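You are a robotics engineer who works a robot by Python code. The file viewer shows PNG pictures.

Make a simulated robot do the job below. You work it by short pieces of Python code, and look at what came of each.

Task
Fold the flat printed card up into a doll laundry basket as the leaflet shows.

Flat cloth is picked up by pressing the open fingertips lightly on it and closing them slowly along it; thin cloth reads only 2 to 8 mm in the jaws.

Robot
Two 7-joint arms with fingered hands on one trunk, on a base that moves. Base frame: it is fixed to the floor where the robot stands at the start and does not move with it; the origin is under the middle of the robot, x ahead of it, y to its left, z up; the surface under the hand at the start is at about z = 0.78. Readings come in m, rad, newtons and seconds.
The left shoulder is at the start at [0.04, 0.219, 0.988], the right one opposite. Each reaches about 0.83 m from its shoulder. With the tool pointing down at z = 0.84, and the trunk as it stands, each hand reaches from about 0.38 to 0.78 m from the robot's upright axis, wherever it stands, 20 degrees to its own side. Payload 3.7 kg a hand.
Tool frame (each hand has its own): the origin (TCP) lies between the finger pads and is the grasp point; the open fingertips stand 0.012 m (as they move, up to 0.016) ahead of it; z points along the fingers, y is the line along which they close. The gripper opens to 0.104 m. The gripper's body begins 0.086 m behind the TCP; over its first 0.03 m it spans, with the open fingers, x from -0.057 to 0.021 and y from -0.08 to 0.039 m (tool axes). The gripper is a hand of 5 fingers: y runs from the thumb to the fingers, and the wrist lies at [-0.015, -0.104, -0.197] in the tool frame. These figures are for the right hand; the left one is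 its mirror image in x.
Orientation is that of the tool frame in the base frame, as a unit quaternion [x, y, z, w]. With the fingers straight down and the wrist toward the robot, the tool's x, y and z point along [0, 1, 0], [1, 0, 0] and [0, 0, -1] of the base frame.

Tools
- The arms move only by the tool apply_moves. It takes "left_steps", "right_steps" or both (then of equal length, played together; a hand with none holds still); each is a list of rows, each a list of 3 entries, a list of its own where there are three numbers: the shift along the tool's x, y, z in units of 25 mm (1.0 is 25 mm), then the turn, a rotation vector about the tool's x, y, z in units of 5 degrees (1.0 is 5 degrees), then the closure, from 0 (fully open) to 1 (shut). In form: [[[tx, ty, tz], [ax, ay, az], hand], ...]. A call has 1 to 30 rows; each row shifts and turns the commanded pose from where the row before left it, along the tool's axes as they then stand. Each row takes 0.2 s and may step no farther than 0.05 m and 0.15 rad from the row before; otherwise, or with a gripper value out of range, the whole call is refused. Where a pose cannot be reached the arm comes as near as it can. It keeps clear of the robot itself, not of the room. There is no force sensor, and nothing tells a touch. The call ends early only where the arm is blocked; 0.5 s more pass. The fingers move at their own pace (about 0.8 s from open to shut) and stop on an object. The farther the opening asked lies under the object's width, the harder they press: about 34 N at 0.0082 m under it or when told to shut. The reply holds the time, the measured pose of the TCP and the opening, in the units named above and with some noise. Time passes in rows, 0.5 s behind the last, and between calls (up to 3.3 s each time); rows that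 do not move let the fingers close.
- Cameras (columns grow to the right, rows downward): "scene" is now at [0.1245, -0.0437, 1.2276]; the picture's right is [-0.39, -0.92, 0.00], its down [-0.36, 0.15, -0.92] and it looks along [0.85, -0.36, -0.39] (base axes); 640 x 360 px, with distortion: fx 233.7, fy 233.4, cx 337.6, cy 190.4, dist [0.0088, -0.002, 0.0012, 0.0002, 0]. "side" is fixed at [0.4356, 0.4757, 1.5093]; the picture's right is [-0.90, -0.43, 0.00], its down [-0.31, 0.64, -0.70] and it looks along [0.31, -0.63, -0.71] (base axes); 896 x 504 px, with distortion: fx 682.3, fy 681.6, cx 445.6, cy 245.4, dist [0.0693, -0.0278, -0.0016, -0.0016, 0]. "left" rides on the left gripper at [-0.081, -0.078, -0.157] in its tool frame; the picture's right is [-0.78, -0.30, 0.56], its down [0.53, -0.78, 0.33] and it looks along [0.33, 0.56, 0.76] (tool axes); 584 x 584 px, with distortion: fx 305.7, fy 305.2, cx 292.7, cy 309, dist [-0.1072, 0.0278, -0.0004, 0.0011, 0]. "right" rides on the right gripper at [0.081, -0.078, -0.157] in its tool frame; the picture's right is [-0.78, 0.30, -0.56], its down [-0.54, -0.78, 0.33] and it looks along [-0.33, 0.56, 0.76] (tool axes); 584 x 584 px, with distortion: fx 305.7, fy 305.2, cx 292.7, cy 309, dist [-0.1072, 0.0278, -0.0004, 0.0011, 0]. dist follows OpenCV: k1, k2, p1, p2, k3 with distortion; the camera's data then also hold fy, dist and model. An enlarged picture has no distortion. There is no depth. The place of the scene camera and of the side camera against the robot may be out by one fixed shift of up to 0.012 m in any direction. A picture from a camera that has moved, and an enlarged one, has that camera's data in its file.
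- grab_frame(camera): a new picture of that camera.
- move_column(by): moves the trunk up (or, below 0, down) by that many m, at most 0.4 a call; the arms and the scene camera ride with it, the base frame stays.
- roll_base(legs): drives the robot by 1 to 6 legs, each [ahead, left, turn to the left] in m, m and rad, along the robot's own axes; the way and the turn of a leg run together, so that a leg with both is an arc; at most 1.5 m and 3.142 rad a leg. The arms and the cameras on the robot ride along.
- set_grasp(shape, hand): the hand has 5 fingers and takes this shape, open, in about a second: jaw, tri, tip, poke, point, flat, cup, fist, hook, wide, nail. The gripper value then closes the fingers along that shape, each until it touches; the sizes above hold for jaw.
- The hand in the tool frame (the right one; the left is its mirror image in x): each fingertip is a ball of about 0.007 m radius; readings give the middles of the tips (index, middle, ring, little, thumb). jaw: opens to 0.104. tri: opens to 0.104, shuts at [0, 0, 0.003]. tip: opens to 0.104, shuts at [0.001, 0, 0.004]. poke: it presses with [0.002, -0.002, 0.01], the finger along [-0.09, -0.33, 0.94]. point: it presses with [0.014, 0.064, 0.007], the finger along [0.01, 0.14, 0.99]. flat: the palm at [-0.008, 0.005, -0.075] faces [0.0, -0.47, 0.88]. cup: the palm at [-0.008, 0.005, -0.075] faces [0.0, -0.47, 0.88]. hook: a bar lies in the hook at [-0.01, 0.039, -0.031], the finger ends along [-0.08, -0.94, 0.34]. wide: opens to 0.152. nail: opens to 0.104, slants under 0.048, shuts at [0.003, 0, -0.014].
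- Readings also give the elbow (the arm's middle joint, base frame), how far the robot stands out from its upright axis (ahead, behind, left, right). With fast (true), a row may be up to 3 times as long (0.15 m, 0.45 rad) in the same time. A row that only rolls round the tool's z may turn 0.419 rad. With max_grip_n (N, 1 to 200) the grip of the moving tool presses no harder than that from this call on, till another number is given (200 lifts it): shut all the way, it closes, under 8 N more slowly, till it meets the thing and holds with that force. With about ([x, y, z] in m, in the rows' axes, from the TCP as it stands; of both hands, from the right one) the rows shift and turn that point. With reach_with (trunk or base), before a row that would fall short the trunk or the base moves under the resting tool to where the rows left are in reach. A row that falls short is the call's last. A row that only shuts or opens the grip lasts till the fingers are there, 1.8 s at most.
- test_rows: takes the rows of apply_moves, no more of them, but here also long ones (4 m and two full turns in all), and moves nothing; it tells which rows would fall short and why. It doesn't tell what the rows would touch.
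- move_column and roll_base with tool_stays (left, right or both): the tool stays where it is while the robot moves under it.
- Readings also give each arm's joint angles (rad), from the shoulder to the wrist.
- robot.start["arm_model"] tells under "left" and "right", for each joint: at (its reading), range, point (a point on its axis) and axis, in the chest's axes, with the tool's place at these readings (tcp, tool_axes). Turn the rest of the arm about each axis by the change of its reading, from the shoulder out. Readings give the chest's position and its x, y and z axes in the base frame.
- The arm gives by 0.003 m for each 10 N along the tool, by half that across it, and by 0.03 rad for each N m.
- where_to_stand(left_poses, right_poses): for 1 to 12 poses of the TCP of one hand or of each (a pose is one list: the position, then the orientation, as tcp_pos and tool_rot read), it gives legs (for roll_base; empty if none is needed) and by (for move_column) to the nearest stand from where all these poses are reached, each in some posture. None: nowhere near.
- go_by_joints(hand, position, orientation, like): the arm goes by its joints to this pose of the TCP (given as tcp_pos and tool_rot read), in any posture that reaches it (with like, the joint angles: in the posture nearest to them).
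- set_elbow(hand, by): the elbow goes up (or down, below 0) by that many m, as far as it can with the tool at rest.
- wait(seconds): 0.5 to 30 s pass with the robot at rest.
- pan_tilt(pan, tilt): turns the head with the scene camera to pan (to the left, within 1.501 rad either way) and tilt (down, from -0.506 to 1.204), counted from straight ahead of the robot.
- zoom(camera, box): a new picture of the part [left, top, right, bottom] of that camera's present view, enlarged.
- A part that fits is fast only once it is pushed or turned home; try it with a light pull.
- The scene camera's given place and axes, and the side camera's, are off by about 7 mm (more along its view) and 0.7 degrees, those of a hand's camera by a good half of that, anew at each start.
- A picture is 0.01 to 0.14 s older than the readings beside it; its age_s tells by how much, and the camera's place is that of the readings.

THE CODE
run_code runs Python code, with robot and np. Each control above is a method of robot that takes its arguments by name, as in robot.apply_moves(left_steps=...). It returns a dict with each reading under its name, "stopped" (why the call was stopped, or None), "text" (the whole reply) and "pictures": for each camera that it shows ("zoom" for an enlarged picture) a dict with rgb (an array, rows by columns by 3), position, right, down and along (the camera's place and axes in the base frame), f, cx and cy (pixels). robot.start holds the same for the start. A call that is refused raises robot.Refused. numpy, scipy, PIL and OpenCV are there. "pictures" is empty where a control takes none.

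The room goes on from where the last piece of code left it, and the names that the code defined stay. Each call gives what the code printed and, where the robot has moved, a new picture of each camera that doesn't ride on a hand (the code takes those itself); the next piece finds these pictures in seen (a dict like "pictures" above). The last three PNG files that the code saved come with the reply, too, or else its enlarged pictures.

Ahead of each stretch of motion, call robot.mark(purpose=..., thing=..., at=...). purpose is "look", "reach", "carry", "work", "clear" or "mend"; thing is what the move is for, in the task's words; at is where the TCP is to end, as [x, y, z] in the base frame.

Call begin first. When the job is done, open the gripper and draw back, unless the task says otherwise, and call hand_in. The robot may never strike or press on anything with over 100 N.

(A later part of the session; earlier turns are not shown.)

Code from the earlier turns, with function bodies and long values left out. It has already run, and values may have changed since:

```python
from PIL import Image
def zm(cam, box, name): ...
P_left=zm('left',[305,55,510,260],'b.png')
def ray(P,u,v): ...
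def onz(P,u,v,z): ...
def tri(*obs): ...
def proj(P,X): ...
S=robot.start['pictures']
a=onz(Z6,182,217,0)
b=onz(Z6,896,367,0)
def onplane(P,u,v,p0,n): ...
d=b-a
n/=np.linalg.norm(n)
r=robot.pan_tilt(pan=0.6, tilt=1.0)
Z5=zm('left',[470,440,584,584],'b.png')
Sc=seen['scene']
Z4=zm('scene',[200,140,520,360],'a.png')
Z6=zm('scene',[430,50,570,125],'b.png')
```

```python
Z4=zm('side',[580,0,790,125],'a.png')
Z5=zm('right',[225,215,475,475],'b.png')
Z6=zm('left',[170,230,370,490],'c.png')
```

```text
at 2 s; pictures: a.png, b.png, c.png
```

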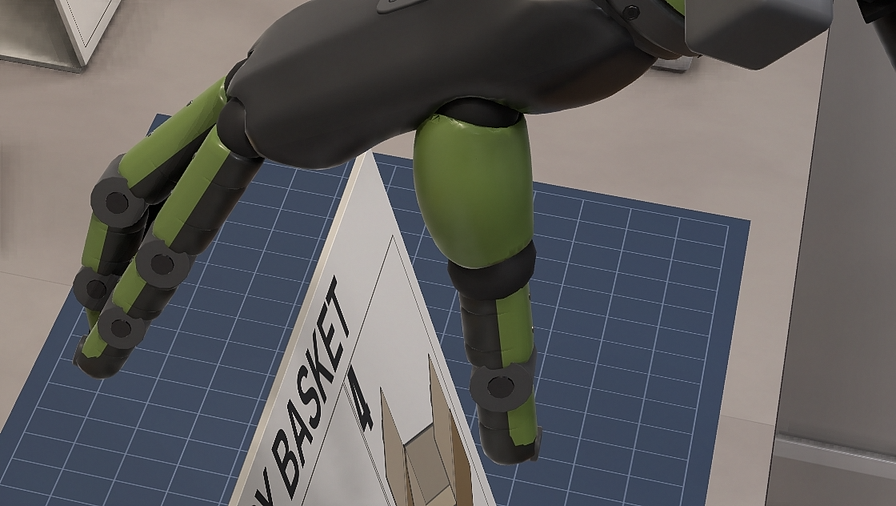

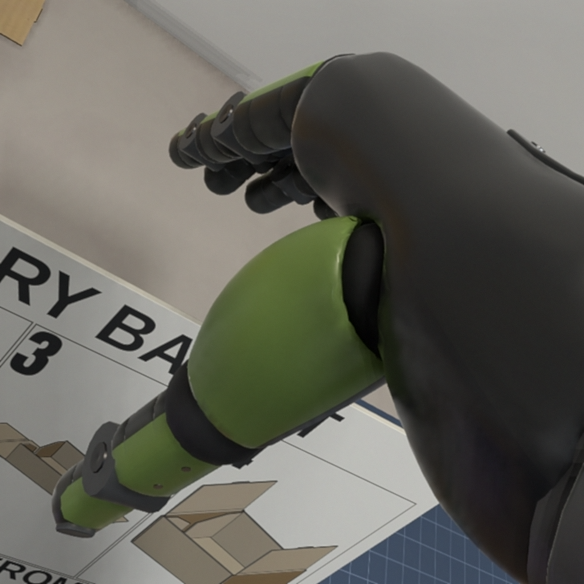

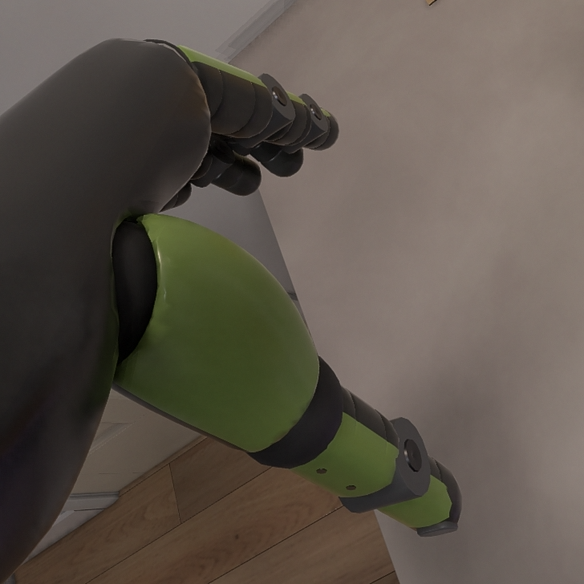

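```python
from scipy.spatial.transform import Rotation as Rot
from scipy.optimize import least_squares
st=r
Rr=Rot.from_quat(st['right_tool_rot']).as_matrix(); pr=np.array(st['right_tcp_pos'])
for k,(a,b) in {'idx tip':((99,356),(186,150)),'idx DIP':((120,328),(191,130)),'idx PIP':((163,264),(225,113)),'idx MCP':((238,125),(310,95)),'th tip':((508,440),(75,508)),'th IP':((500,387),(96,462)),'th MCP':((492,272),(210,415)),'th CMC':((475,118),(365,290))}.items():
    x,e=tri((Z4,*a),(Z5,*b)); 
    print(k, Rr.T@(x-pr), e, Rr.T@(onplane(Z4,*a,pr+Rr[:,0]*0.01,Rr[:,0])-pr))
print('mid PIP',Rr.T@(onplane(Z4,117,203,pr+Rr[:,0]*-0.003,Rr[:,0])-pr),'mid DIP',Rr.T@(onplane(Z4,95,289,pr+Rr[:,0]*-0.003,Rr[:,0])-pr))
AM=robot.start['arm_model']
def fk(side,q):
    m=AM[side]; T=np.eye(4); pts=[]; axs=[]
    for i in range(7):
        p=np.array(m['point'][i]); a=np.array(m['axis'][i]); a=a/np.linalg.norm(a)
        pts.append(T[:3,:3]@p+T[:3,3]); axs.append(T[:3,:3]@a)
        R=Rot.from_rotvec(a*(q[i]-m['at'][i])).as_matrix()
        Ti=np.eye(4); Ti[:3,:3]=R; Ti[:3,3]=p-R@p; T=T@Ti
    R0=np.array(m['tool_axes']).T
    return T[:3,:3]@np.array(m['tcp'])+T[:3,3], T[:3,:3]@R0, np.array(pts), np.array(axs)
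print(fk('left',st['left_joint angles'])[:3])
```

```text
idx tip [0.0114 0.0607 0.0013] [0.0022, 0.0022] [0.01   0.0598 0.0042]
idx DIP [ 0.0193  0.0546 -0.0144] [0.0023, 0.0023] [ 0.01    0.0552 -0.0065]
idx PIP [ 0.0219  0.0451 -0.0385] [0.0019, 0.0019] [ 0.01    0.0464 -0.0298]
idx MCP [ 0.0198  0.0309 -0.0777] [0.0028, 0.0028] [ 0.01    0.0336 -0.0755]
th tip [ 0.0035 -0.0556  0.0024] [0.0022, 0.0022] [ 0.01   -0.058  -0.0012]
th IP [ 0.0134 -0.0493 -0.0198] [0.0028, 0.0028] [ 0.01   -0.0518 -0.0167]
th MCP [ 0.0092 -0.0388 -0.0511] [0.0027, 0.0027] [ 0.01   -0.0411 -0.0499]
th CMC [ 0.0193 -0.0265 -0.0969] [0.001, 0.001] [ 0.01   -0.0262 -0.0913]
mid PIP [-0.003   0.0652 -0.0378] mid DIP [-0.003   0.0671 -0.0092]
(array([0.4635, 0.1859, 0.0547]), array([[-0.0007,  1.    , -0.0006],
       [ 1.    ,  0.0007,  0.0009],
       [ 0.0009, -0.0006, -1.    ]]), array([[0.0383, 0.1508, 0.0006],
       [0.0383, 0.2194, 0.0006],
       [0.112 , 0.2785, 0.0117],
       [0.2915, 0.4044, 0.0519],
       [0.3246, 0.3454, 0.1199],
       [0.3592, 0.2006, 0.252 ],
       [0.3922, 0.2007, 0.208 ]]))
at 2 s; pictures: none, as the robot has not moved
```

```python
Z4=zm('scene',[190,220,420,360],'a.png')
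for h in (0.1,0.2,0.3,0.5,0.7): print(h,onz(Sc,232,250,h),onz(Sc,239,261,h))
```

```text
0.1 [0.101 0.651 0.1  ] [0.0839 0.5857 0.1   ]
0.2 [0.0998 0.5943 0.2   ] [0.0843 0.5351 0.2   ]
0.3 [0.0986 0.5375 0.3   ] [0.0847 0.4845 0.3   ]
0.5 [0.0963 0.4241 0.5   ] [0.0856 0.3833 0.5   ]
0.7 [0.0939 0.3107 0.7   ] [0.0864 0.2821 0.7   ]
at 2 s; pictures: a.png
```

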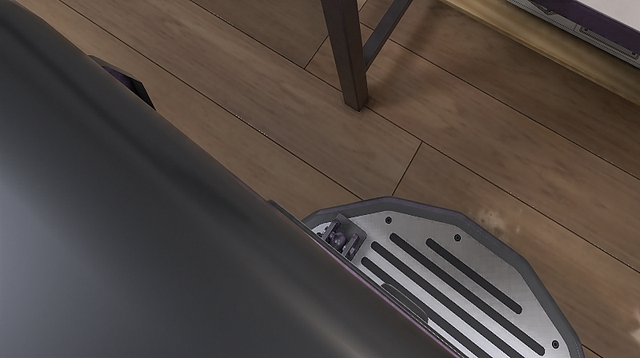

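```python
from scipy.spatial.transform import Slerp
RD=np.array([[0,1,0],[1,0,0],[0,0,-1.]])  # tool down, y ahead
def ori(yaw=0,pitch=0,roll=0):
    # yaw of tool y from base x; pitch>0: tips point toward +y_tool; roll>0: top leans toward +x_tool
    return Rot.from_euler('z',yaw,degrees=True).as_matrix()@RD@Rot.from_euler('y',-roll,degrees=True).as_matrix()@Rot.from_euler('x',-pitch,degrees=True).as_matrix()
print(ori(0,30,0)[:,2], ori(0,0,30)[:,2])
def ik(side,p,R,chest,head=0.0,q0=None,elb=None):
    Rz=Rot.from_euler('z',head).as_matrix()
    pl=Rz.T@(np.array(p)-np.array(chest)); Rl=Rz.T@R
    m=AM[side]; rg=np.array(m['range']); 
    q0=np.clip(np.array(q0 if q0 is not None else m['at']),rg[:,0]+1e-3,rg[:,1]-1e-3)
    def f(q):
        a,B,pts,_=fk(side,q)
        return np.r_[(a-pl)*100,Rot.from_matrix(B@Rl.T).as_rotvec()*20,(q-q0)*0.05]
    s=least_squares(f,q0,bounds=(rg[:,0],rg[:,1]))
    a,B,pts,_=fk(side,s.x)
    return s.x, np.linalg.norm(a-pl), np.degrees(Rot.from_matrix(B@Rl.T).magnitude()), pts@Rz.T+chest
ch=np.array([0.11,0,1.067])
for p in ([0.80,0.04,0.792],[0.70,0.2,0.792],[0.6,0.3,0.792]):
    q,e,er,pts=ik('left',p,ori(3.5),ch); print(p,q,round(e,4),round(er,1),pts[3],pts[5])
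ch=np.array([-0.16,0.31,1.067])
print('work')
for side,p,R in (('left',[0.6,0.3,.792],ori(3.5)),('left',[0.31,0.345,.792],ori(3.5)),('left',[0.24,0.42,.77],ori(-90,0,-35)),('left',[0.45,0.42,.77],ori(-90,0,35)),('left',[0.34,0.5,.77],ori(-90,30,0)),('left',[0.34,0.38,.81],ori(0,0,25)),
   ('right',[0.345,0.29,.792],ori(90,0,0)),('right',[0.345,0.29,.792],ori(90,0,15)),('right',[0.32,0.1,.77],ori(90,30,0)),('right',[0.34,0.22,.81],ori(0,0,-25))):
    q,e,er,pts=ik(side,p,R,ch); print(side,p,q,round(e,4),round(er,1),pts[3],pts[5])
```

```text
[ 0.5    0.    -0.866] [ 0.    -0.5   -0.866]
[0.8, 0.04, 0.792] [ 1.3167  0.0658 -1.2853  0.7959  0.7308 -1.1246  0.8605] 0.0 0.0 [0.4574 0.2211 0.9937] [0.6948 0.0486 0.9893]
[0.7, 0.2, 0.792] [ 1.1233  0.6972 -1.1712  1.6028  0.7279 -1.2703  0.9315] 0.0 0.0 [0.3817 0.4089 0.9646] [0.5949 0.2086 0.9893]
[0.6, 0.3, 0.792] [ 1.0133  1.1583 -1.1663  1.9901  0.8119 -1.1499  0.9668] 0.0 0.0 [0.2748 0.5026 0.9982] [0.4949 0.3086 0.9893]
work
left [0.6, 0.3, 0.792] [ 1.4046 -0.2746 -1.381   0.1315  0.9269 -0.7725  0.6535] 0.0278 6.6 [0.1748 0.4244 1.0222] [0.4487 0.3275 0.9803]
left [0.31, 0.345, 0.792] [ 1.1318  0.4125 -1.345   1.9373  0.5604 -1.6729  1.4155] 0.0 0.0 [0.1505 0.6386 0.9453] [0.2049 0.3536 0.9893]
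left [0.24, 0.42, 0.77] [ 1.0942  1.0496 -1.5473  2.2861  0.7033 -0.6545 -0.2807] 0.0 0.0 [0.0344 0.7945 0.9878] [0.1392 0.5244 0.9402]
left [0.45, 0.42, 0.77] [ 1.3558  0.0614 -1.0724  0.1315  1.7607 -1.6473 -1.2783] 0.0464 14.6 [0.1908 0.5313 1.0097] [0.4794 0.533  0.9562]
left [0.34, 0.5, 0.77] [ 0.6495  0.5046 -0.2483  1.1513  1.7317 -1.6364 -1.4167] 0.0 0.0 [0.0634 0.6784 0.8566] [0.355  0.6891 0.8886]
left [0.34, 0.38, 0.81] [ 0.888   0.6916 -1.0077  1.9708  0.7164 -1.1834  1.2472] 0.0 0.0 [0.0832 0.7186 0.9152] [0.2356 0.4769 0.9824]
right [0.345, 0.29, 0.792] [ 1.9422  0.2266 -2.5656  1.4355 -2.8623 -0.5425 -1.7877] 0.0063 6.8 [0.1746 0.0305 1.1657] [0.349  0.1697 0.975 ]
right [0.345, 0.29, 0.792] [ 2.0205  0.2408 -2.5656  1.6455 -2.8623 -0.2148 -1.9381] 0.0015 1.6 [0.1652 0.0261 1.1881] [0.3052 0.1817 0.9825]
right [0.32, 0.1, 0.77] [ 1.6754  0.7816 -2.4744  1.2233 -2.8623 -1.1382 -2.2144] 0.0 0.0 [ 0.1126 -0.1236  1.0769] [ 0.335  -0.0891  0.8885]
right [0.34, 0.22, 0.81] [ 0.8628  0.7441 -0.9729  1.9802 -2.3894  1.1577 -1.9362] 0.0 0.0 [ 0.0717 -0.1116  0.9176] [0.2355 0.1231 0.9824]
at 2 s; pictures: none, as the robot has not moved
```

```python
qN=np.array([1.0,0.6,-1.0,1.7,1.0,-1.2,0.2])
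def cardT(c,phi):
    Rz=Rot.from_euler('z',phi,degrees=True).as_matrix()
    return lambda u,v,z: np.array(c)+Rz@np.array([u,v,z])/1000
IDX={'left':np.array([-0.006,0.058,0.003]),'right':np.array([0.006,0.058,0.003])}
def poses():
    C0=cardT([0.34,0.315,0.782],3.5); C1=cardT([0.345,0.27,0.782],-14)
    out=[]
    def tip(side,p,R,n): out.append((n,side,p-R@IDX[side],R))
    out.append(('mid drag','left',np.array([0.55,0.30,0.792]),ori(3.5)))
    out.append(('Lhold','left',C0(12,20,10),ori(3.5)))
    tip('right',C0(-110,-20,-10),ori(23,20),'near0'); tip('right',C0(-35,-20,35),ori(23,20),'near1')
    out.append(('Rhold','right',C0(8,-28,10),ori(93.5,0,15)))
    tip('left',C0(108,58,-12),ori(-86,0,35),'far0'); tip('left',C0(35,40,35),ori(-86,0,10),'far1')
    out.append(('Lears','left',C0(0,85,20),ori(3.5,0,25)))
    out.append(('Lhold2','left',C1(0,25,10),ori(-104)))
    out.append(('Rears','right',C1(0,-85,20),ori(-14,0,-25)))
    tip('right',C1(-30,-175,-10),ori(76,25),'Rend0')
    tip('left',C1(0,175,-10),ori(-104,25),'Lend0')
    out.append(('Rpinch','right',C1(0,-65,20),ori(76)))
    out.append(('Lpinch','left',C1(0,65,20),ori(-104)))
    return out
for (bx,by,h,zc) in ((-0.10,0.46,-20,1.067),(-0.08,0.50,-28,1.067),(-0.11,0.40,-15,1.067)):
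    print(bx,by,h)
    for n,side,p,R in poses():
        q,e,er,pts=ik(side,p,R,np.array([bx,by,zc]),np.radians(h),qN)
        print('  ',n,np.round(q,2),round(e,3),round(er,1),np.round(pts[3],2),np.round(pts[5],2))
```

```text
-0.1 0.46 -20
   mid drag [ 1.21  0.09 -1.1   0.96  0.44 -1.43  1.17] 0.0 0.0 [0.3  0.56 0.96] [0.44 0.31 0.99]
   Lhold [ 0.93  0.23 -1.12  1.87  0.3  -2.01  1.49] 0.0 0.0 [0.27 0.62 0.89] [0.25 0.34 0.99]
   near0 [ 0.16  0.96 -0.8   2.45  0.32 -0.79  0.53] 0.0 0.0 [-0.18 -0.01  0.88] [0.04 0.18 0.9 ]
   near1 [ 0.52  0.81 -0.86  2.32  0.54 -0.96  0.48] 0.0 0.0 [-0.1  -0.01  0.87] [0.11 0.19 0.95]
   Rhold [ 0.99  0.4  -0.96  1.52  1.47 -1.35 -1.18] 0.0 0.0 [0.07 0.05 0.91] [0.32 0.18 0.99]
   far0 [ 1.03  0.4  -0.67  0.76  1.61 -1.68 -0.77] 0.0 0.0 [0.3  0.67 0.93] [0.56 0.55 0.92]
   far1 [ 0.93  0.71 -0.84  1.72  1.5  -1.33 -0.32] 0.0 0.0 [0.27 0.77 0.93] [0.42 0.52 1.01]
   Lears [ 0.43  0.47 -0.69  2.31  0.18 -1.7   1.42] 0.0 0.0 [0.18 0.73 0.81] [0.22 0.49 0.97]
   Lhold2 [ 1.02  0.38 -1.01  1.53  1.36 -1.29 -0.54] 0.0 0.0 [0.29 0.66 0.92] [0.39 0.39 0.99]
   Rears [ 0.68  0.73 -0.74  1.97  0.84 -1.17  0.92] 0.0 0.0 [-0.05 -0.01  0.89] [0.2  0.12 0.97]
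   Rend0 [ 0.73  0.64 -0.4   1.    1.82 -1.74 -1.61] 0.0 0.0 [-0.03  0.01  0.89] [ 0.24 -0.12  0.88]
   Lend0 [ 0.48  0.69 -0.34  1.42  1.8  -1.41 -1.31] 0.0 0.0 [0.2  0.79 0.86] [0.46 0.66 0.88]
   Rpinch [ 1.    0.51 -0.87  1.45  1.54 -1.48 -0.94] 0.0 0.0 [0.05 0.02 0.93] [0.32 0.1  1.  ]
   Lpinch [ 1.01  0.48 -0.96  1.6   1.41 -1.32 -0.57] 0.0 0.0 [0.29 0.69 0.92] [0.4  0.43 1.  ]
-0.08 0.5 -28
   mid drag [ 1.16  0.2  -1.06  1.11  0.4  -1.55  1.26] 0.0 0.0 [0.34 0.58 0.95] [0.44 0.31 0.99]
   Lhold [ 1.12  0.32 -1.34  1.89  0.55 -2.01  1.83] 0.0 0.0 [0.34 0.62 0.94] [0.25 0.34 0.99]
   near0 [ 0.33  1.02 -0.9   2.37  0.55 -0.66  0.37] 0.0 0.0 [-0.21  0.02  0.9 ] [0.04 0.18 0.9 ]
   near1 [ 0.61  0.82 -0.92  2.24  0.73 -0.86  0.32] 0.0 0.0 [-0.13  0.03  0.89] [0.11 0.19 0.95]
   Rhold [ 1.01  0.31 -0.96  1.43  1.5  -1.42 -1.31] 0.0 0.0 [0.05 0.09 0.91] [0.32 0.18 0.99]
   far0 [ 0.87  0.59 -0.64  1.09  1.69 -1.57 -0.57] 0.0 0.0 [0.33 0.72 0.9 ] [0.56 0.55 0.92]
   far1 [ 0.88  0.84 -0.85  1.87  1.46 -1.24 -0.15] 0.0 0.0 [0.32 0.79 0.94] [0.42 0.52 1.01]
   Lears [ 0.37  0.44 -0.68  2.37  0.05 -1.82  1.49] 0.0 0.0 [0.22 0.73 0.8 ] [0.22 0.49 0.97]
   Lhold2 [ 1.    0.47 -1.02  1.64  1.3  -1.24 -0.38] 0.0 0.0 [0.34 0.67 0.92] [0.39 0.39 0.99]
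   Rears [ 0.77  0.68 -0.81  1.85  0.95 -1.13  0.76] 0.0 0.0 [-0.07  0.03  0.89] [0.2  0.12 0.97]
   Rend0 [ 0.97  0.47 -0.5   0.62  1.71 -1.86 -1.81] 0.0 0.0 [0.01 0.05 0.92] [ 0.24 -0.12  0.88]
   Lend0 [ 0.26  0.75 -0.18  1.64  1.78 -1.29 -1.2 ] 0.0 0.0 [0.23 0.83 0.85] [0.46 0.66 0.88]
   Rpinch [ 1.05  0.39 -0.88  1.31  1.55 -1.56 -1.08] 0.0 0.0 [0.04 0.07 0.93] [0.32 0.1  1.  ]
   Lpinch [ 0.98  0.58 -0.97  1.73  1.36 -1.26 -0.4 ] 0.0 0.0 [0.34 0.71 0.92] [0.4  0.43 1.  ]
-0.11 0.4 -15
   mid drag [ 1.19  0.13 -1.09  1.02  0.45 -1.4   1.09] 0.0 0.0 [0.28 0.55 0.96] [0.44 0.31 0.99]
   Lhold [ 0.84  0.29 -1.03  1.95  0.26 -1.97  1.34] 0.0 0.0 [0.23 0.61 0.87] [0.25 0.34 0.99]
   near0 [ 0.14  0.8  -0.89  2.5   0.08 -1.    0.63] 0.0 0.0 [-0.14 -0.04  0.84] [0.04 0.18 0.9 ]
   near1 [ 0.49  0.68 -0.91  2.37  0.33 -1.13  0.61] 0.0 0.0 [-0.05 -0.04  0.85] [0.11 0.19 0.95]
   Rhold [ 1.    0.39 -1.01  1.59  1.41 -1.27 -1.02] 0.0 0.0 [0.09 0.01 0.91] [0.32 0.18 0.99]
   far0 [ 1.13  0.32 -0.66  0.5   1.55 -1.77 -0.96] 0.0 0.0 [0.28 0.61 0.95] [0.56 0.55 0.92]
   far1 [ 0.93  0.72 -0.81  1.65  1.57 -1.4  -0.47] 0.0 0.0 [0.24 0.74 0.93] [0.42 0.52 1.01]
   Lears [ 0.41  0.59 -0.61  2.32  0.32 -1.59  1.35] 0.0 0.0 [0.15 0.73 0.83] [0.22 0.49 0.97]
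   Lhold2 [ 1.    0.42 -0.98  1.55  1.42 -1.33 -0.65] 0.0 0.0 [0.26 0.65 0.92] [0.39 0.39 0.99]
   Rears [ 0.62  0.67 -0.72  2.07  0.68 -1.28  1.07] 0.0 0.0 [-0.02 -0.04  0.87] [0.2  0.12 0.97]
   Rend0 [ 0.53  0.71 -0.32  1.31  1.85 -1.58 -1.45] 0.0 0.0 [-0.05 -0.05  0.87] [ 0.24 -0.12  0.88]
   Lend0 [ 0.58  0.66 -0.36  1.26  1.82 -1.54 -1.42] 0.0 0.0 [0.18 0.74 0.87] [0.46 0.66 0.88]
   Rpinch [ 0.98  0.53 -0.91  1.57  1.5  -1.4  -0.77] 0.0 0.0 [ 0.07 -0.03  0.92] [0.32 0.1  1.  ]
   Lpinch [ 0.99  0.51 -0.93  1.59  1.47 -1.37 -0.69] 0.0 0.0 [0.26 0.67 0.92] [0.4  0.43 1.  ]
at 2 s; pictures: none, as the robot has not moved
```

```python
CMD={}; GRIP={'left':0.0,'right':0.0}; LAST={}
def meas(r,side): return np.array(r[side+'_tcp_pos']), Rot.from_quat(r[side+'_tool_rot']).as_matrix()
def sync(r,sides=('left','right')):
    for s in sides: CMD[s]=meas(r,s)
def note(r):
    LAST.clear(); LAST.update(r); return r
def tips(side,r=None):
    r=r or LAST; p,R=meas(r,side); return p+np.array(r[side+'_fingertips'])@R.T
def show(r=None,sides=('left','right')):
    r=r or LAST
    print('t',r['clock'],'stopped',r['stopped'],'chest',r['chest position'],'base',r['robot x, y, heading'])
    for s in sides:
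        p,R=meas(r,s); 
        print(s,'tcp',p,'err mm',np.round((p-CMD[s][0])*1000,1),'rot err',np.round(np.degrees(Rot.from_matrix(R@CMD[s][1].T).as_rotvec()),1),'w',r[s+'_gripper_width'],'q',r[s+'_joint angles'],'elb',r[s+'_elbow'])
        print('   tips tool',r[s+'_fingertips']); print('   idx,thumb world',tips(s,r)[0],tips(s,r)[4])
def rows_from(side,poses,start=None):
    p,R=start or CMD[side]; out=[]
    for (p2,R2,g) in poses:
        t=R.T@(np.array(p2)-p); w=Rot.from_matrix(R.T@R2).as_rotvec()
        out.append([[float(x) for x in t/0.025],[float(x) for x in np.degrees(w)/5],float(np.clip(g,0,1))]); p,R=np.array(p2),R2
    return out
def seg(a,b,n,ease=True):
    (p0,R0,g0),(p1,R1,g1)=a,b; w=Rot.from_matrix(R0.T@R1).as_rotvec(); out=[]
    for i in range(1,n+1):
        s=i/n
        if ease: s=0.5*s+0.5*s*s*(3-2*s)
        out.append((np.array(p0)+(np.array(p1)-p0)*s, R0@Rot.from_rotvec(w*s).as_matrix(), g0+(g1-g0)*s))
    return out
def cur(side): return (CMD[side][0],CMD[side][1],GRIP[side])
def path(side,wps,start=None,ease=True):
    a=start or cur(side); out=[]
    for (p,R,g,n) in wps:
        b=(np.array(p,float),a[1] if R is None else R,a[2] if g is None else g)
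        out+=seg(a,b,n,ease); a=b
    return out
def pad(P,n): return P+[P[-1]]*(n-len(P))
def mk(left=None,right=None):
    n=max(len(left or []),len(right or [])); kw={}
    if left: kw['left_steps']=rows_from('left',pad(left,n))
    if right: kw['right_steps']=rows_from('right',pad(right,n))
    return kw
def test(left=None,right=None):
    t=robot.test_rows(**mk(left,right)); print(t['text']); return t
def go(left=None,right=None,**kw):
    r=note(robot.apply_moves(**mk(left,right),**kw))
    for s,P in (('left',left),('right',right)):
        if P: CMD[s]=(P[-1][0],P[-1][1]); GRIP[s]=P[-1][2]
    if r['stopped']: print('STOPPED',r['text'])
    return r
def grab(cam,name=None):
    p=robot.grab_frame(camera=cam)['pictures'][cam]
    if name: Image.fromarray(p['rgb']).save(name)
    return p
robot.mark(purpose='reach', thing='flat printed card', at=[0.849,0.008,0.792])
r=note(robot.move_column(by=0.08))
r=note(robot.roll_base(legs=[[0.13,0.0,-0.21]])); print(r['text'])
r=note(robot.set_grasp(shape='tip',hand='left'))
r=note(robot.pan_tilt(pan=0.35,tilt=0.7))
sync(r); show()
L1=grab('left','a.png')
```

```text
clock: 5.2
left_tcp_pos: [0.6288, 0.0677, 1.1191]
left_tool_rot: [0.778, 0.628, 0.0, -0.002]
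left_gripper_width: 0.1036
left_shape: jaw
left_fingertips: [[-0.0061, 0.0577, 0.003], [0.0105, 0.0586, 0.0033], [0.0277, 0.06, 0.0005], [0.0431, 0.0566, -0.0186], [0.0002, -0.0605, 0.0014]]
left_joint angles: [1.71, 0.67, -0.857, 1.824, 1.255, -2.014, 0.939]
left_elbow: [0.5068, 0.3203, 1.1205]
right_tcp_pos: [0.5906, -0.3693, 1.1439]
right_tool_rot: [0.777, 0.629, -0.001, -0.001]
right_gripper_width: 0.1034
right_shape: jaw
right_fingertips: [[0.0057, 0.0578, 0.0022], [-0.0119, 0.0593, 0.0037], [-0.0283, 0.0591, -0.0001], [-0.0421, 0.0573, -0.0193], [0.0, -0.0595, 0.002]]
right_joint angles: [1.768, 0.724, -0.895, 1.541, -1.932, 1.906, -2.501]
right_elbow: [0.3223, -0.4822, 1.1302]
trunk travel left (down, up): [-0.307, 0.164]
robot x, y, heading: [0.1347, -0.0111, -0.213]
stands out: [0.597, 0.395, 0.482, 0.497]
chest position: [0.1362, -0.015, 1.0695]
chest axes: [[0.9776, -0.2103, -0.0021], [0.2103, 0.9776, 0.0002], [0.002, -0.0006, 1.0]]
head pan, tilt: [0.6, 1.002]
t 7.3 stopped None chest [0.136, -0.0149, 1.0695] base [0.1347, -0.0111, -0.213]
left tcp [0.6288 0.0678 1.1191] err mm [0. 0. 0.] rot err [0. 0. 0.] w 0.0982 q [1.71, 0.67, -0.859, 1.824, 1.253, -2.014, 0.939] elb [0.5068, 0.3203, 1.1205]
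   tips tool [[0.0001, 0.0576, 0.0018], [0.0084, -0.0042, -0.047], [0.0257, -0.0072, -0.0549], [0.0361, -0.0081, -0.0619], [-0.0001, -0.0602, 0.0024]]
   idx,thumb world [0.6851 0.0558 1.1171] [0.5699 0.0804 1.1169]
right tcp [ 0.5907 -0.3693  1.144 ] err mm [0. 0. 0.] rot err [0. 0. 0.] w 0.1034 q [1.768, 0.724, -0.895, 1.539, -1.932, 1.906, -2.503] elb [0.3223, -0.4822, 1.1302]
   tips tool [[0.0057, 0.0578, 0.0022], [-0.0119, 0.0593, 0.0037], [-0.0283, 0.0591, -0.0001], [-0.0421, 0.0573, -0.0193], [0.0, -0.0595, 0.002]]
   idx,thumb world [ 0.6484 -0.3758  1.1416] [ 0.5325 -0.3569  1.1422]
at 7 s; pictures: scene, side, a.png
```

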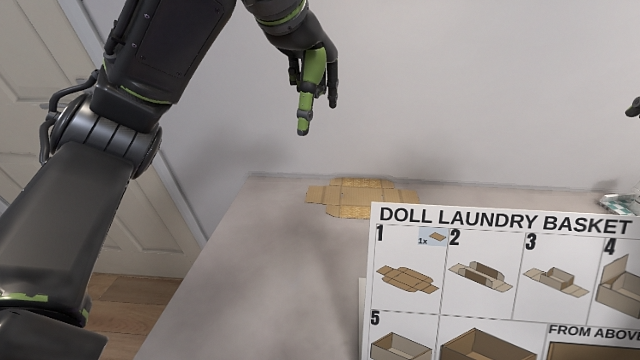

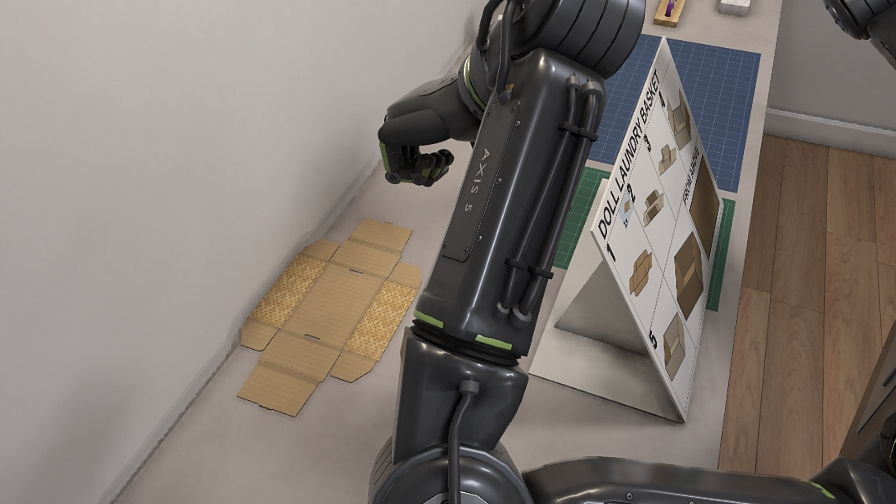

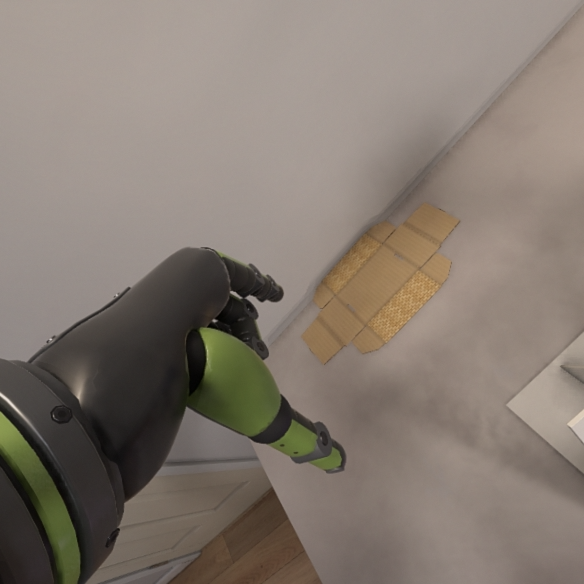

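```python
L1z=zm('left',[295,195,470,370],'b.png')
P=path('left',[([0.848,0.008,0.825],ori(-41),0.6,14)])
t=test(left=P+path('left',[([0.848,0.008,0.788],None,None,2)],start=P[-1]))
```

```text
every row is in reach
left fingertips at the last pose, as now bent (base frame): [[0.891, -0.029, 0.788], [0.85, 0.018, 0.837], [0.858, 0.032, 0.845], [0.865, 0.041, 0.852], [0.802, 0.048, 0.788]]
at 7 s; pictures: scene, side, b.png
```

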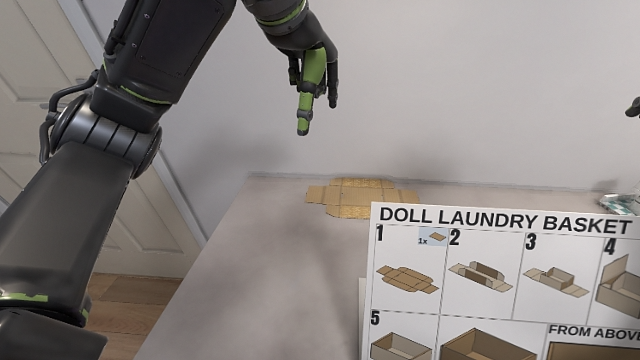

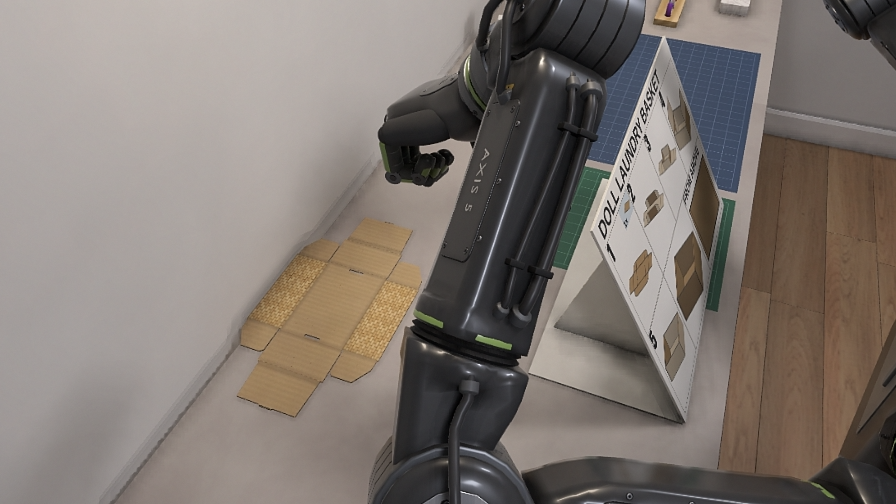

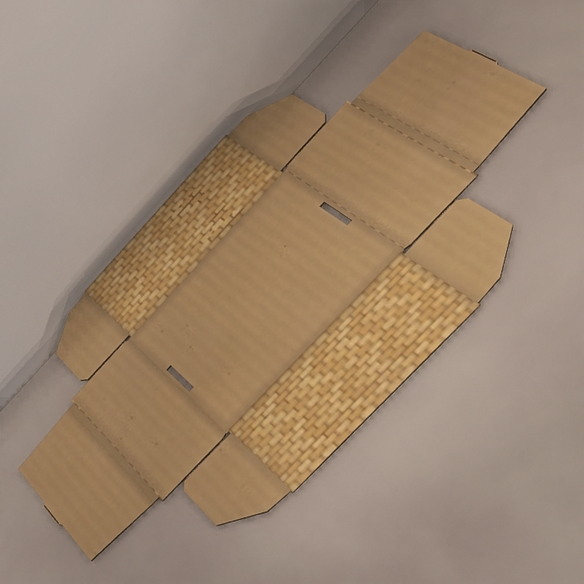

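```python
robot.mark(purpose='reach', thing='flat printed card', at=[0.848,0.008,0.79])
r=go(left=P); show(sides=['left'])
L2=grab('left','a.png')
Zs=zm('side',[220,170,460,420],'b.png')
```

```text
t 10.5 stopped None chest [0.1369, -0.0149, 1.0715] base [0.1347, -0.0111, -0.213]
left tcp [0.8472 0.0079 0.8256] err mm [-0.8 -0.1  0.6] rot err [ 0.1 -0.2 -0.1] w 0.0397 q [1.292, 0.412, -1.087, 0.892, 1.216, -1.038, -0.131] elb [0.5238, 0.2415, 1.003]
   tips tool [[-0.001, 0.0246, 0.0035], [0.0089, -0.0042, -0.0483], [0.0242, -0.0067, -0.0555], [0.0361, -0.0081, -0.0619], [0.0001, -0.0284, 0.0037]]
   idx,thumb world [ 0.8651 -0.009   0.8221] [0.8259 0.0266 0.8219]
at 10 s; pictures: scene, side, a.png, b.png
```

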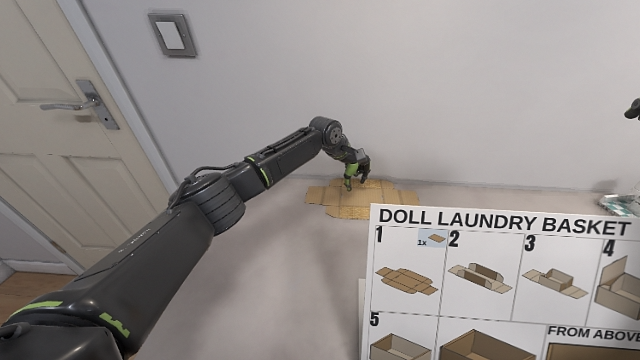

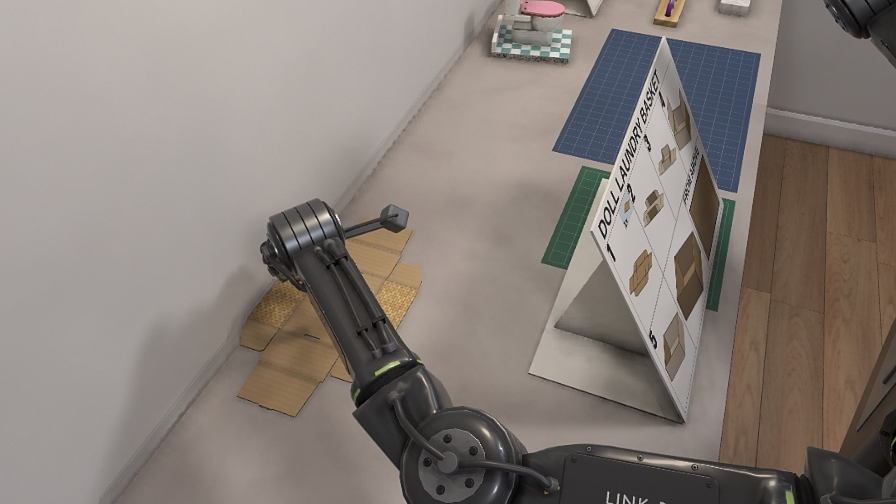

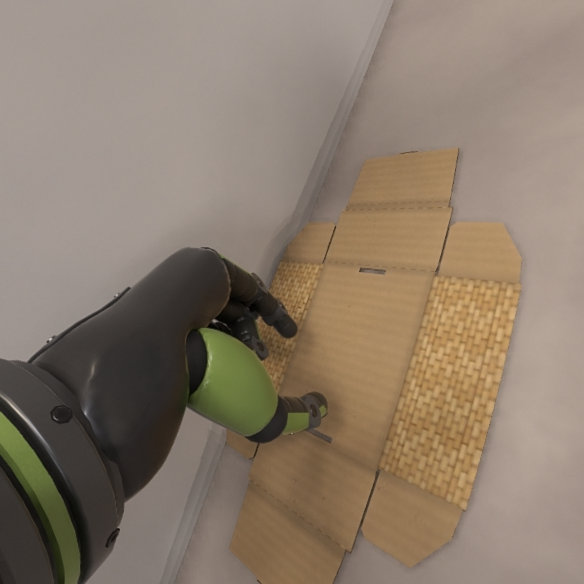

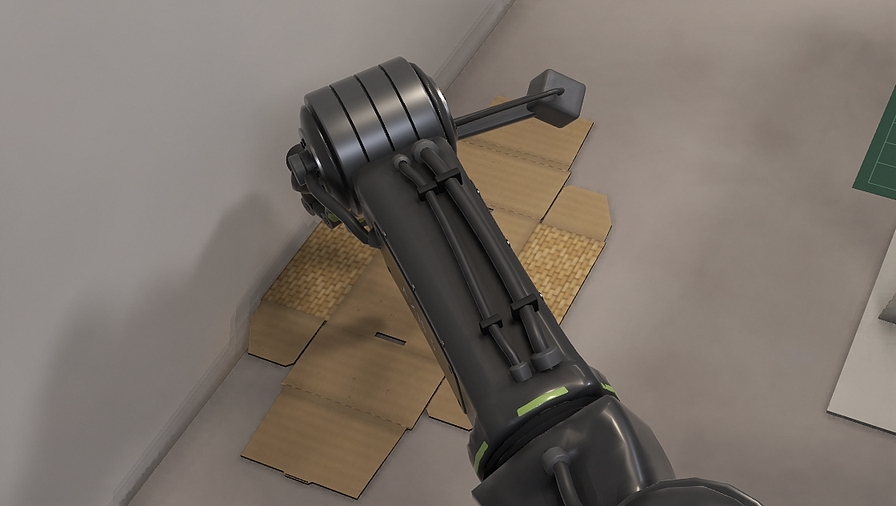

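```python
L2z=zm('left',[215,135,535,455],'a.png')
obs={'floor near L':[(P_left,203,409),(L1z,228,433),(L2,378,471)],
'floor near R':[(P_left,384,258),(L1z,404,250),(L2,436,273)],
'floor far R':[(P_left,293,205),(L1z,283,170),(L2,323,263)],
'slot R':[(P_left,332,232),(L1z,336,214),(L2,372,271)],
'flap R near':[(P_left,542,113),(L1z,546,90),(L2,459,148)],
'flap R far':[(P_left,444,77),(L1z,425,31),(L2,367,157)],
'earL near tip':[(P_left,181,477),(L1z,219,525),(L2,415,567)],
'earR near tip':[(P_left,484,227),(L1z,512,223),(L2,503,222)]}
for k,o in obs.items(): print(k,*tri(*o), tri(*o[1:])[0], onz(*o[2],.782))
```

```text
floor near L [0.7886 0.0496 0.7827] [0.0011, 0.001, 0.001] [0.7905 0.0503 0.7766] [0.7889 0.0487 0.782 ]
floor near R [ 0.7979 -0.084   0.7838] [0.0003, 0.0006, 0.0005] [ 0.7983 -0.0845  0.7826] [ 0.7989 -0.0851  0.782 ]
floor far R [ 0.8889 -0.0758  0.7863] [0.0011, 0.0009, 0.0004] [ 0.8891 -0.0765  0.7856] [ 0.8925 -0.0779  0.782 ]
slot R [ 0.8411 -0.0757  0.7882] [0.0002, 0.001, 0.0009] [ 0.8422 -0.0764  0.786 ] [ 0.8454 -0.0783  0.782 ]
flap R near [ 0.8106 -0.1889  0.7856] [0.0009, 0.0013, 0.0008] [ 0.8113 -0.19    0.7833] [ 0.8127 -0.1918  0.782 ]
flap R far [ 0.8861 -0.1808  0.7908] [0.0009, 0.0008, 0.0002] [ 0.8868 -0.182   0.7897] [ 0.8933 -0.1893  0.782 ]
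earL near tip [0.7515 0.0857 0.7818] [0.0015, 0.0009, 0.0017] [0.7519 0.0863 0.7782] [0.751  0.0839 0.782 ]
earR near tip [ 0.7673 -0.1261  0.7851] [0.0002, 0.0003, 0.0002] [ 0.7675 -0.1264  0.7844] [ 0.7681 -0.1282  0.782 ]
at 10 s; pictures: a.png
```

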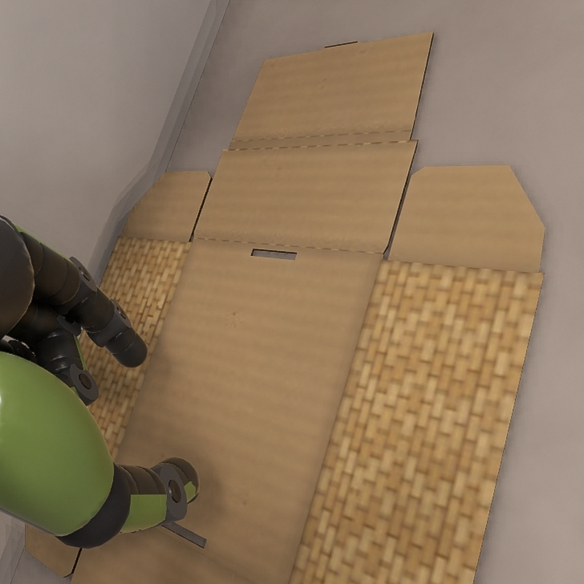

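```python
r=go(left=path('left',[([0.850,0.007,0.795],None,None,4),([0.850,0.007,0.7915],None,None,2)])); show(sides=['left'])
L3=zm('left',[215,215,415,475],'a.png')
```

```text
t 12.1 stopped None chest [0.1356, -0.0154, 1.0695] base [0.1347, -0.0111, -0.213]
left tcp [0.8518 0.0071 0.7938] err mm [1.8 0.1 2.3] rot err [-0.2 -0.2  0. ] w 0.0434 q [1.269, 0.393, -1.129, 0.829, 1.248, -0.965, -0.166] elb [0.5274, 0.2345, 0.9912]
   tips tool [[0.0008, 0.0282, 0.0031], [0.0083, -0.0038, -0.047], [0.0242, -0.0067, -0.0555], [0.0361, -0.0081, -0.0619], [0.0, -0.0291, 0.0029]]
   idx,thumb world [ 0.8736 -0.0108  0.7908] [0.8298 0.0262 0.7908]
at 12 s; pictures: scene, side, a.png
```

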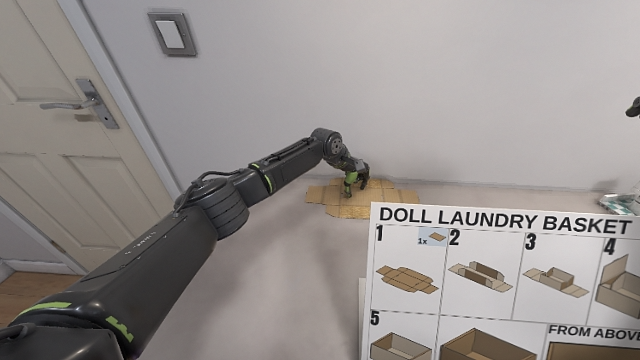

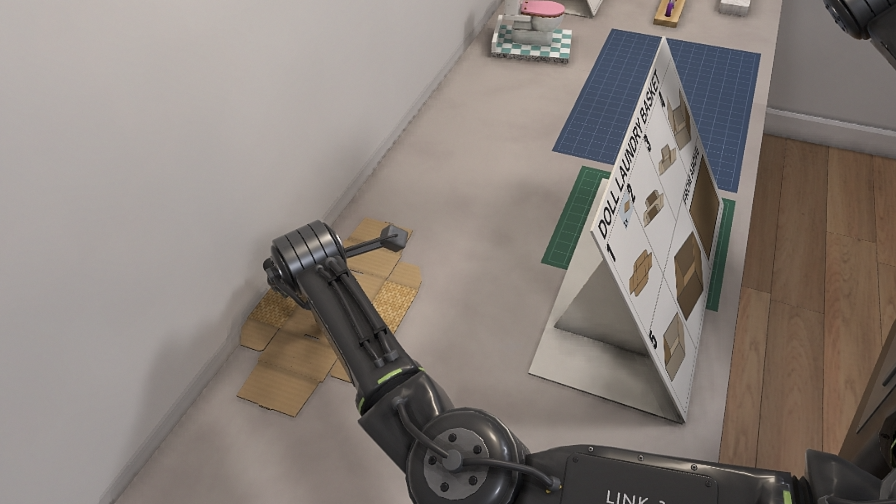

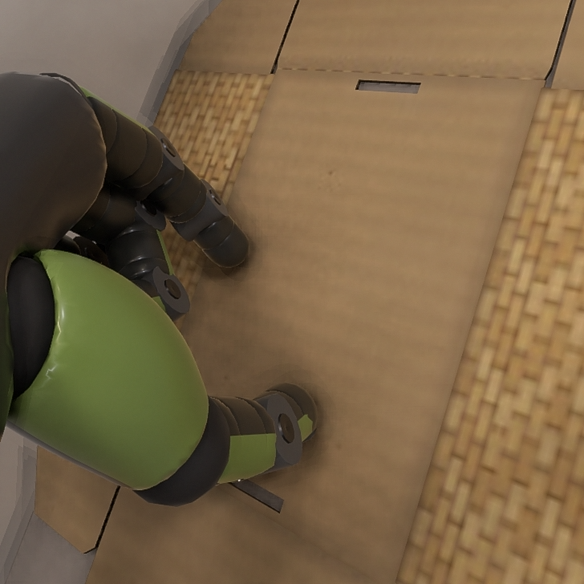

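```python
robot.mark(purpose='carry', thing='flat printed card', at=[0.552,0.295,0.7915])
r=go(left=path('left',[([0.80,0.055,0.7915],None,None,5)])); show(sides=['left'])
L4=zm('left',[215,215,415,475],'a.png')
```

```text
t 13.5 stopped None chest [0.1356, -0.0152, 1.0694] base [0.1347, -0.0111, -0.213]
left tcp [0.8006 0.0556 0.7939] err mm [0.6 0.6 2.4] rot err [-0.3  0.   0.1] w 0.043 q [1.171, 0.649, -1.115, 1.243, 1.204, -1.005, 0.003] elb [0.4989, 0.3125, 0.9762]
   tips tool [[0.0008, 0.0282, 0.0031], [0.0083, -0.0038, -0.047], [0.0242, -0.0067, -0.0555], [0.0361, -0.0081, -0.0619], [0.0, -0.0291, 0.0029]]
   idx,thumb world [0.8224 0.0377 0.7909] [0.7786 0.0746 0.7909]
at 13 s; pictures: scene, side, a.png
```

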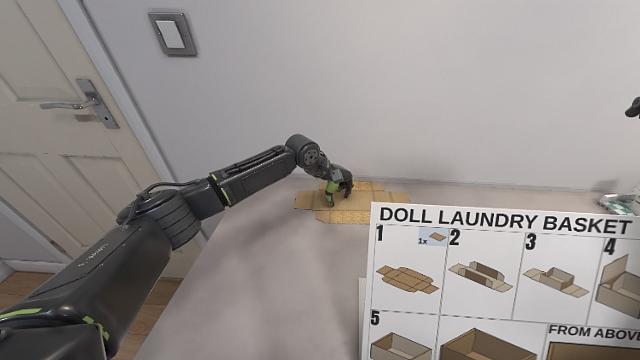

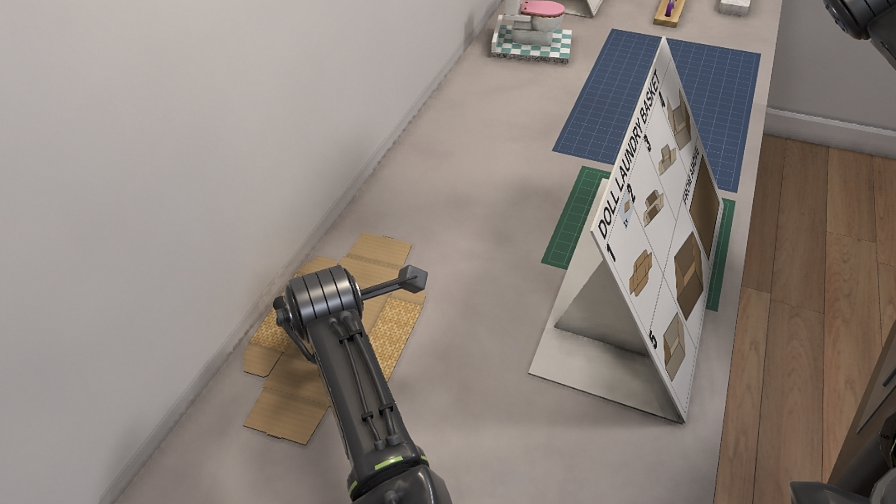

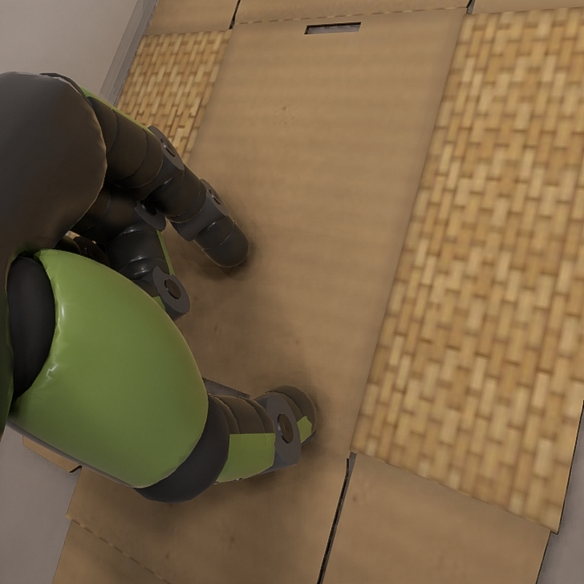

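```python
ZT=0.784
def fitpose(P,pp,z=ZT):
    A=np.array([[u,v] for (u,v),_ in pp])/1000; B=np.array([onz(P,*uv,z)[:2] for _,uv in pp])
    a=A-A.mean(0); b=B-B.mean(0); ph=np.arctan2((a[:,0]*b[:,1]-a[:,1]*b[:,0]).sum(),(a*b).sum())
    R=np.array([[np.cos(ph),-np.sin(ph)],[np.sin(ph),np.cos(ph)]]); c=B.mean(0)-R@A.mean(0)
    return c,np.degrees(ph),np.round((A@R.T+c-B)*1000,1).tolist(),np.sqrt((b**2).sum()/(a**2).sum())
print(fitpose(L3,[((46.5,-66.5),(274,72)),((-46.5,-66.5),(547,82)),((0,-63),(389,87)),((46.5,66.5),(120,485))]))
print(fitpose(L4,[((46.5,-66.5),(232,27)),((-46.5,-66.5),(468,11)),((0,-63),(333,28)),((-46.5,66.5),(352,453)),((-97,65.5),(559,532))]))
Zs=zm('side',[230,220,440,450],'a.png')
```

```text
(array([ 0.8371, -0.0112]), np.float64(5.615343060973111), [[1.2, 4.1], [-0.3, 2.3], [0.9, 3.1], [-1.8, -9.5]], np.float64(1.0680233217060053))
(array([0.8151, 0.0142]), np.float64(7.328885542397532), [[1.2, -0.8], [-0.2, -1.0], [0.6, -0.5], [-0.4, 1.4], [-1.1, 0.8]], np.float64(0.9851267801417221))
at 13 s; pictures: a.png
```

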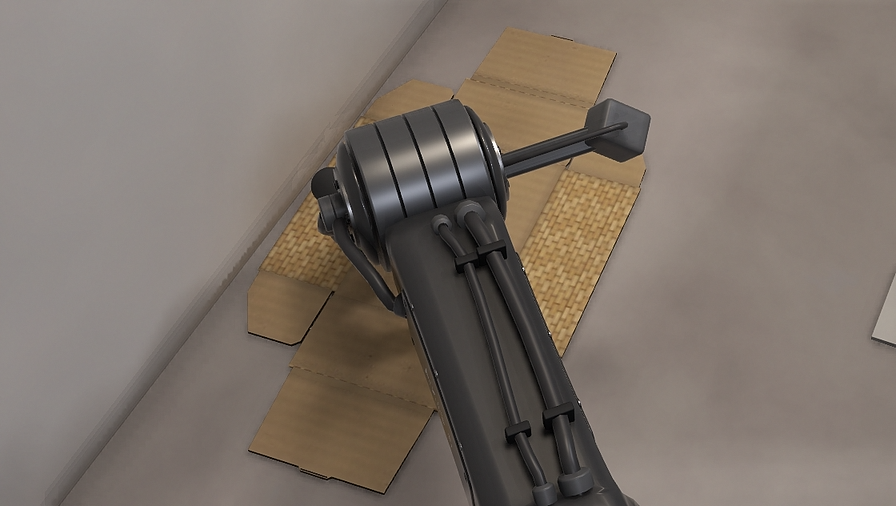

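```python
Za=zm('scene',[300,160,380,215],'a.png')
Zb=zm('left',[250,300,347,397],'b.png')
Zc=zm('left',[265,365,362,462],'c.png')
```

```text
at 13 s; pictures: a.png, b.png, c.png
```

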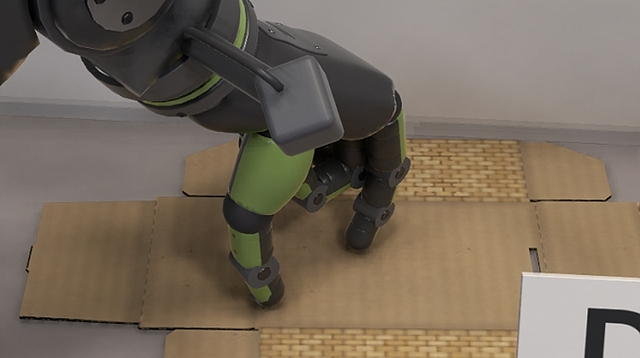

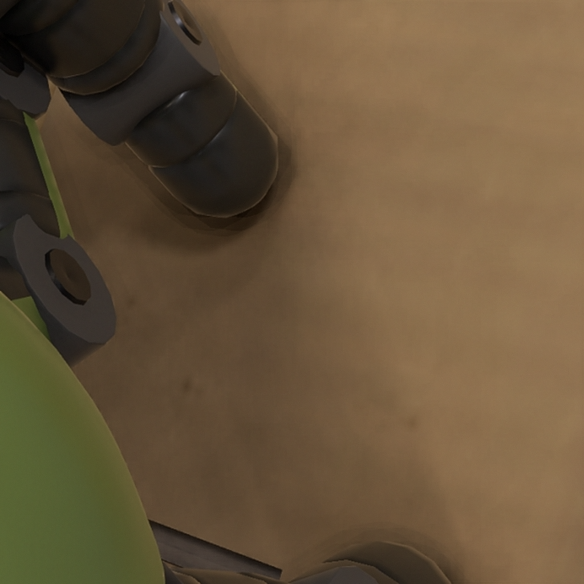

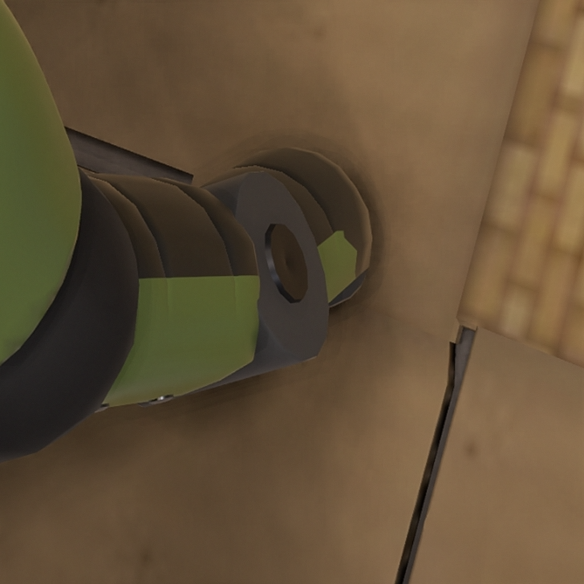

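```python
robot.mark(purpose='mend', thing='flat printed card', at=[0.828,0.008,0.7885])
C=cardT([0.815,0.014,0],7.0)
p=C(12,-8,0)
P=path('left',[([0.803,0.05,0.803],None,0.5,2),([p[0],p[1],0.801],ori(-60),0.05,5),([p[0],p[1],0.7885],None,None,4)])
test(left=P)
r=go(left=P); show(sides=['left'])
L4=zm('left',[190,200,490,500],'a.png')
Za=zm('scene',[300,160,380,215],'b.png')
```

```text
every row is in reach
left fingertips at the last pose, as now bent (base frame): [[0.841, -0.016, 0.788], [0.833, 0.016, 0.838], [0.845, 0.027, 0.847], [0.854, 0.033, 0.853], [0.813, 0.033, 0.788]]
t 15.9 stopped None chest [0.1359, -0.0155, 1.0695] base [0.1347, -0.0111, -0.213]
left tcp [0.8286 0.0076 0.791 ] err mm [0.7 0.1 2.5] rot err [-0.1 -0.1 -0.1] w 0.0923 q [1.246, 0.393, -1.045, 0.782, 1.443, -1.072, -0.625] elb [0.5223, 0.2377, 0.9832]
   tips tool [[-0.0008, 0.0558, 0.003], [0.0083, -0.0038, -0.047], [0.0242, -0.0067, -0.0555], [0.0361, -0.0081, -0.0619], [0.0001, -0.0573, 0.0024]]
   idx,thumb world [ 0.8557 -0.0412  0.7881] [0.8001 0.0573 0.7885]
at 16 s; pictures: scene, side, a.png, b.png
```

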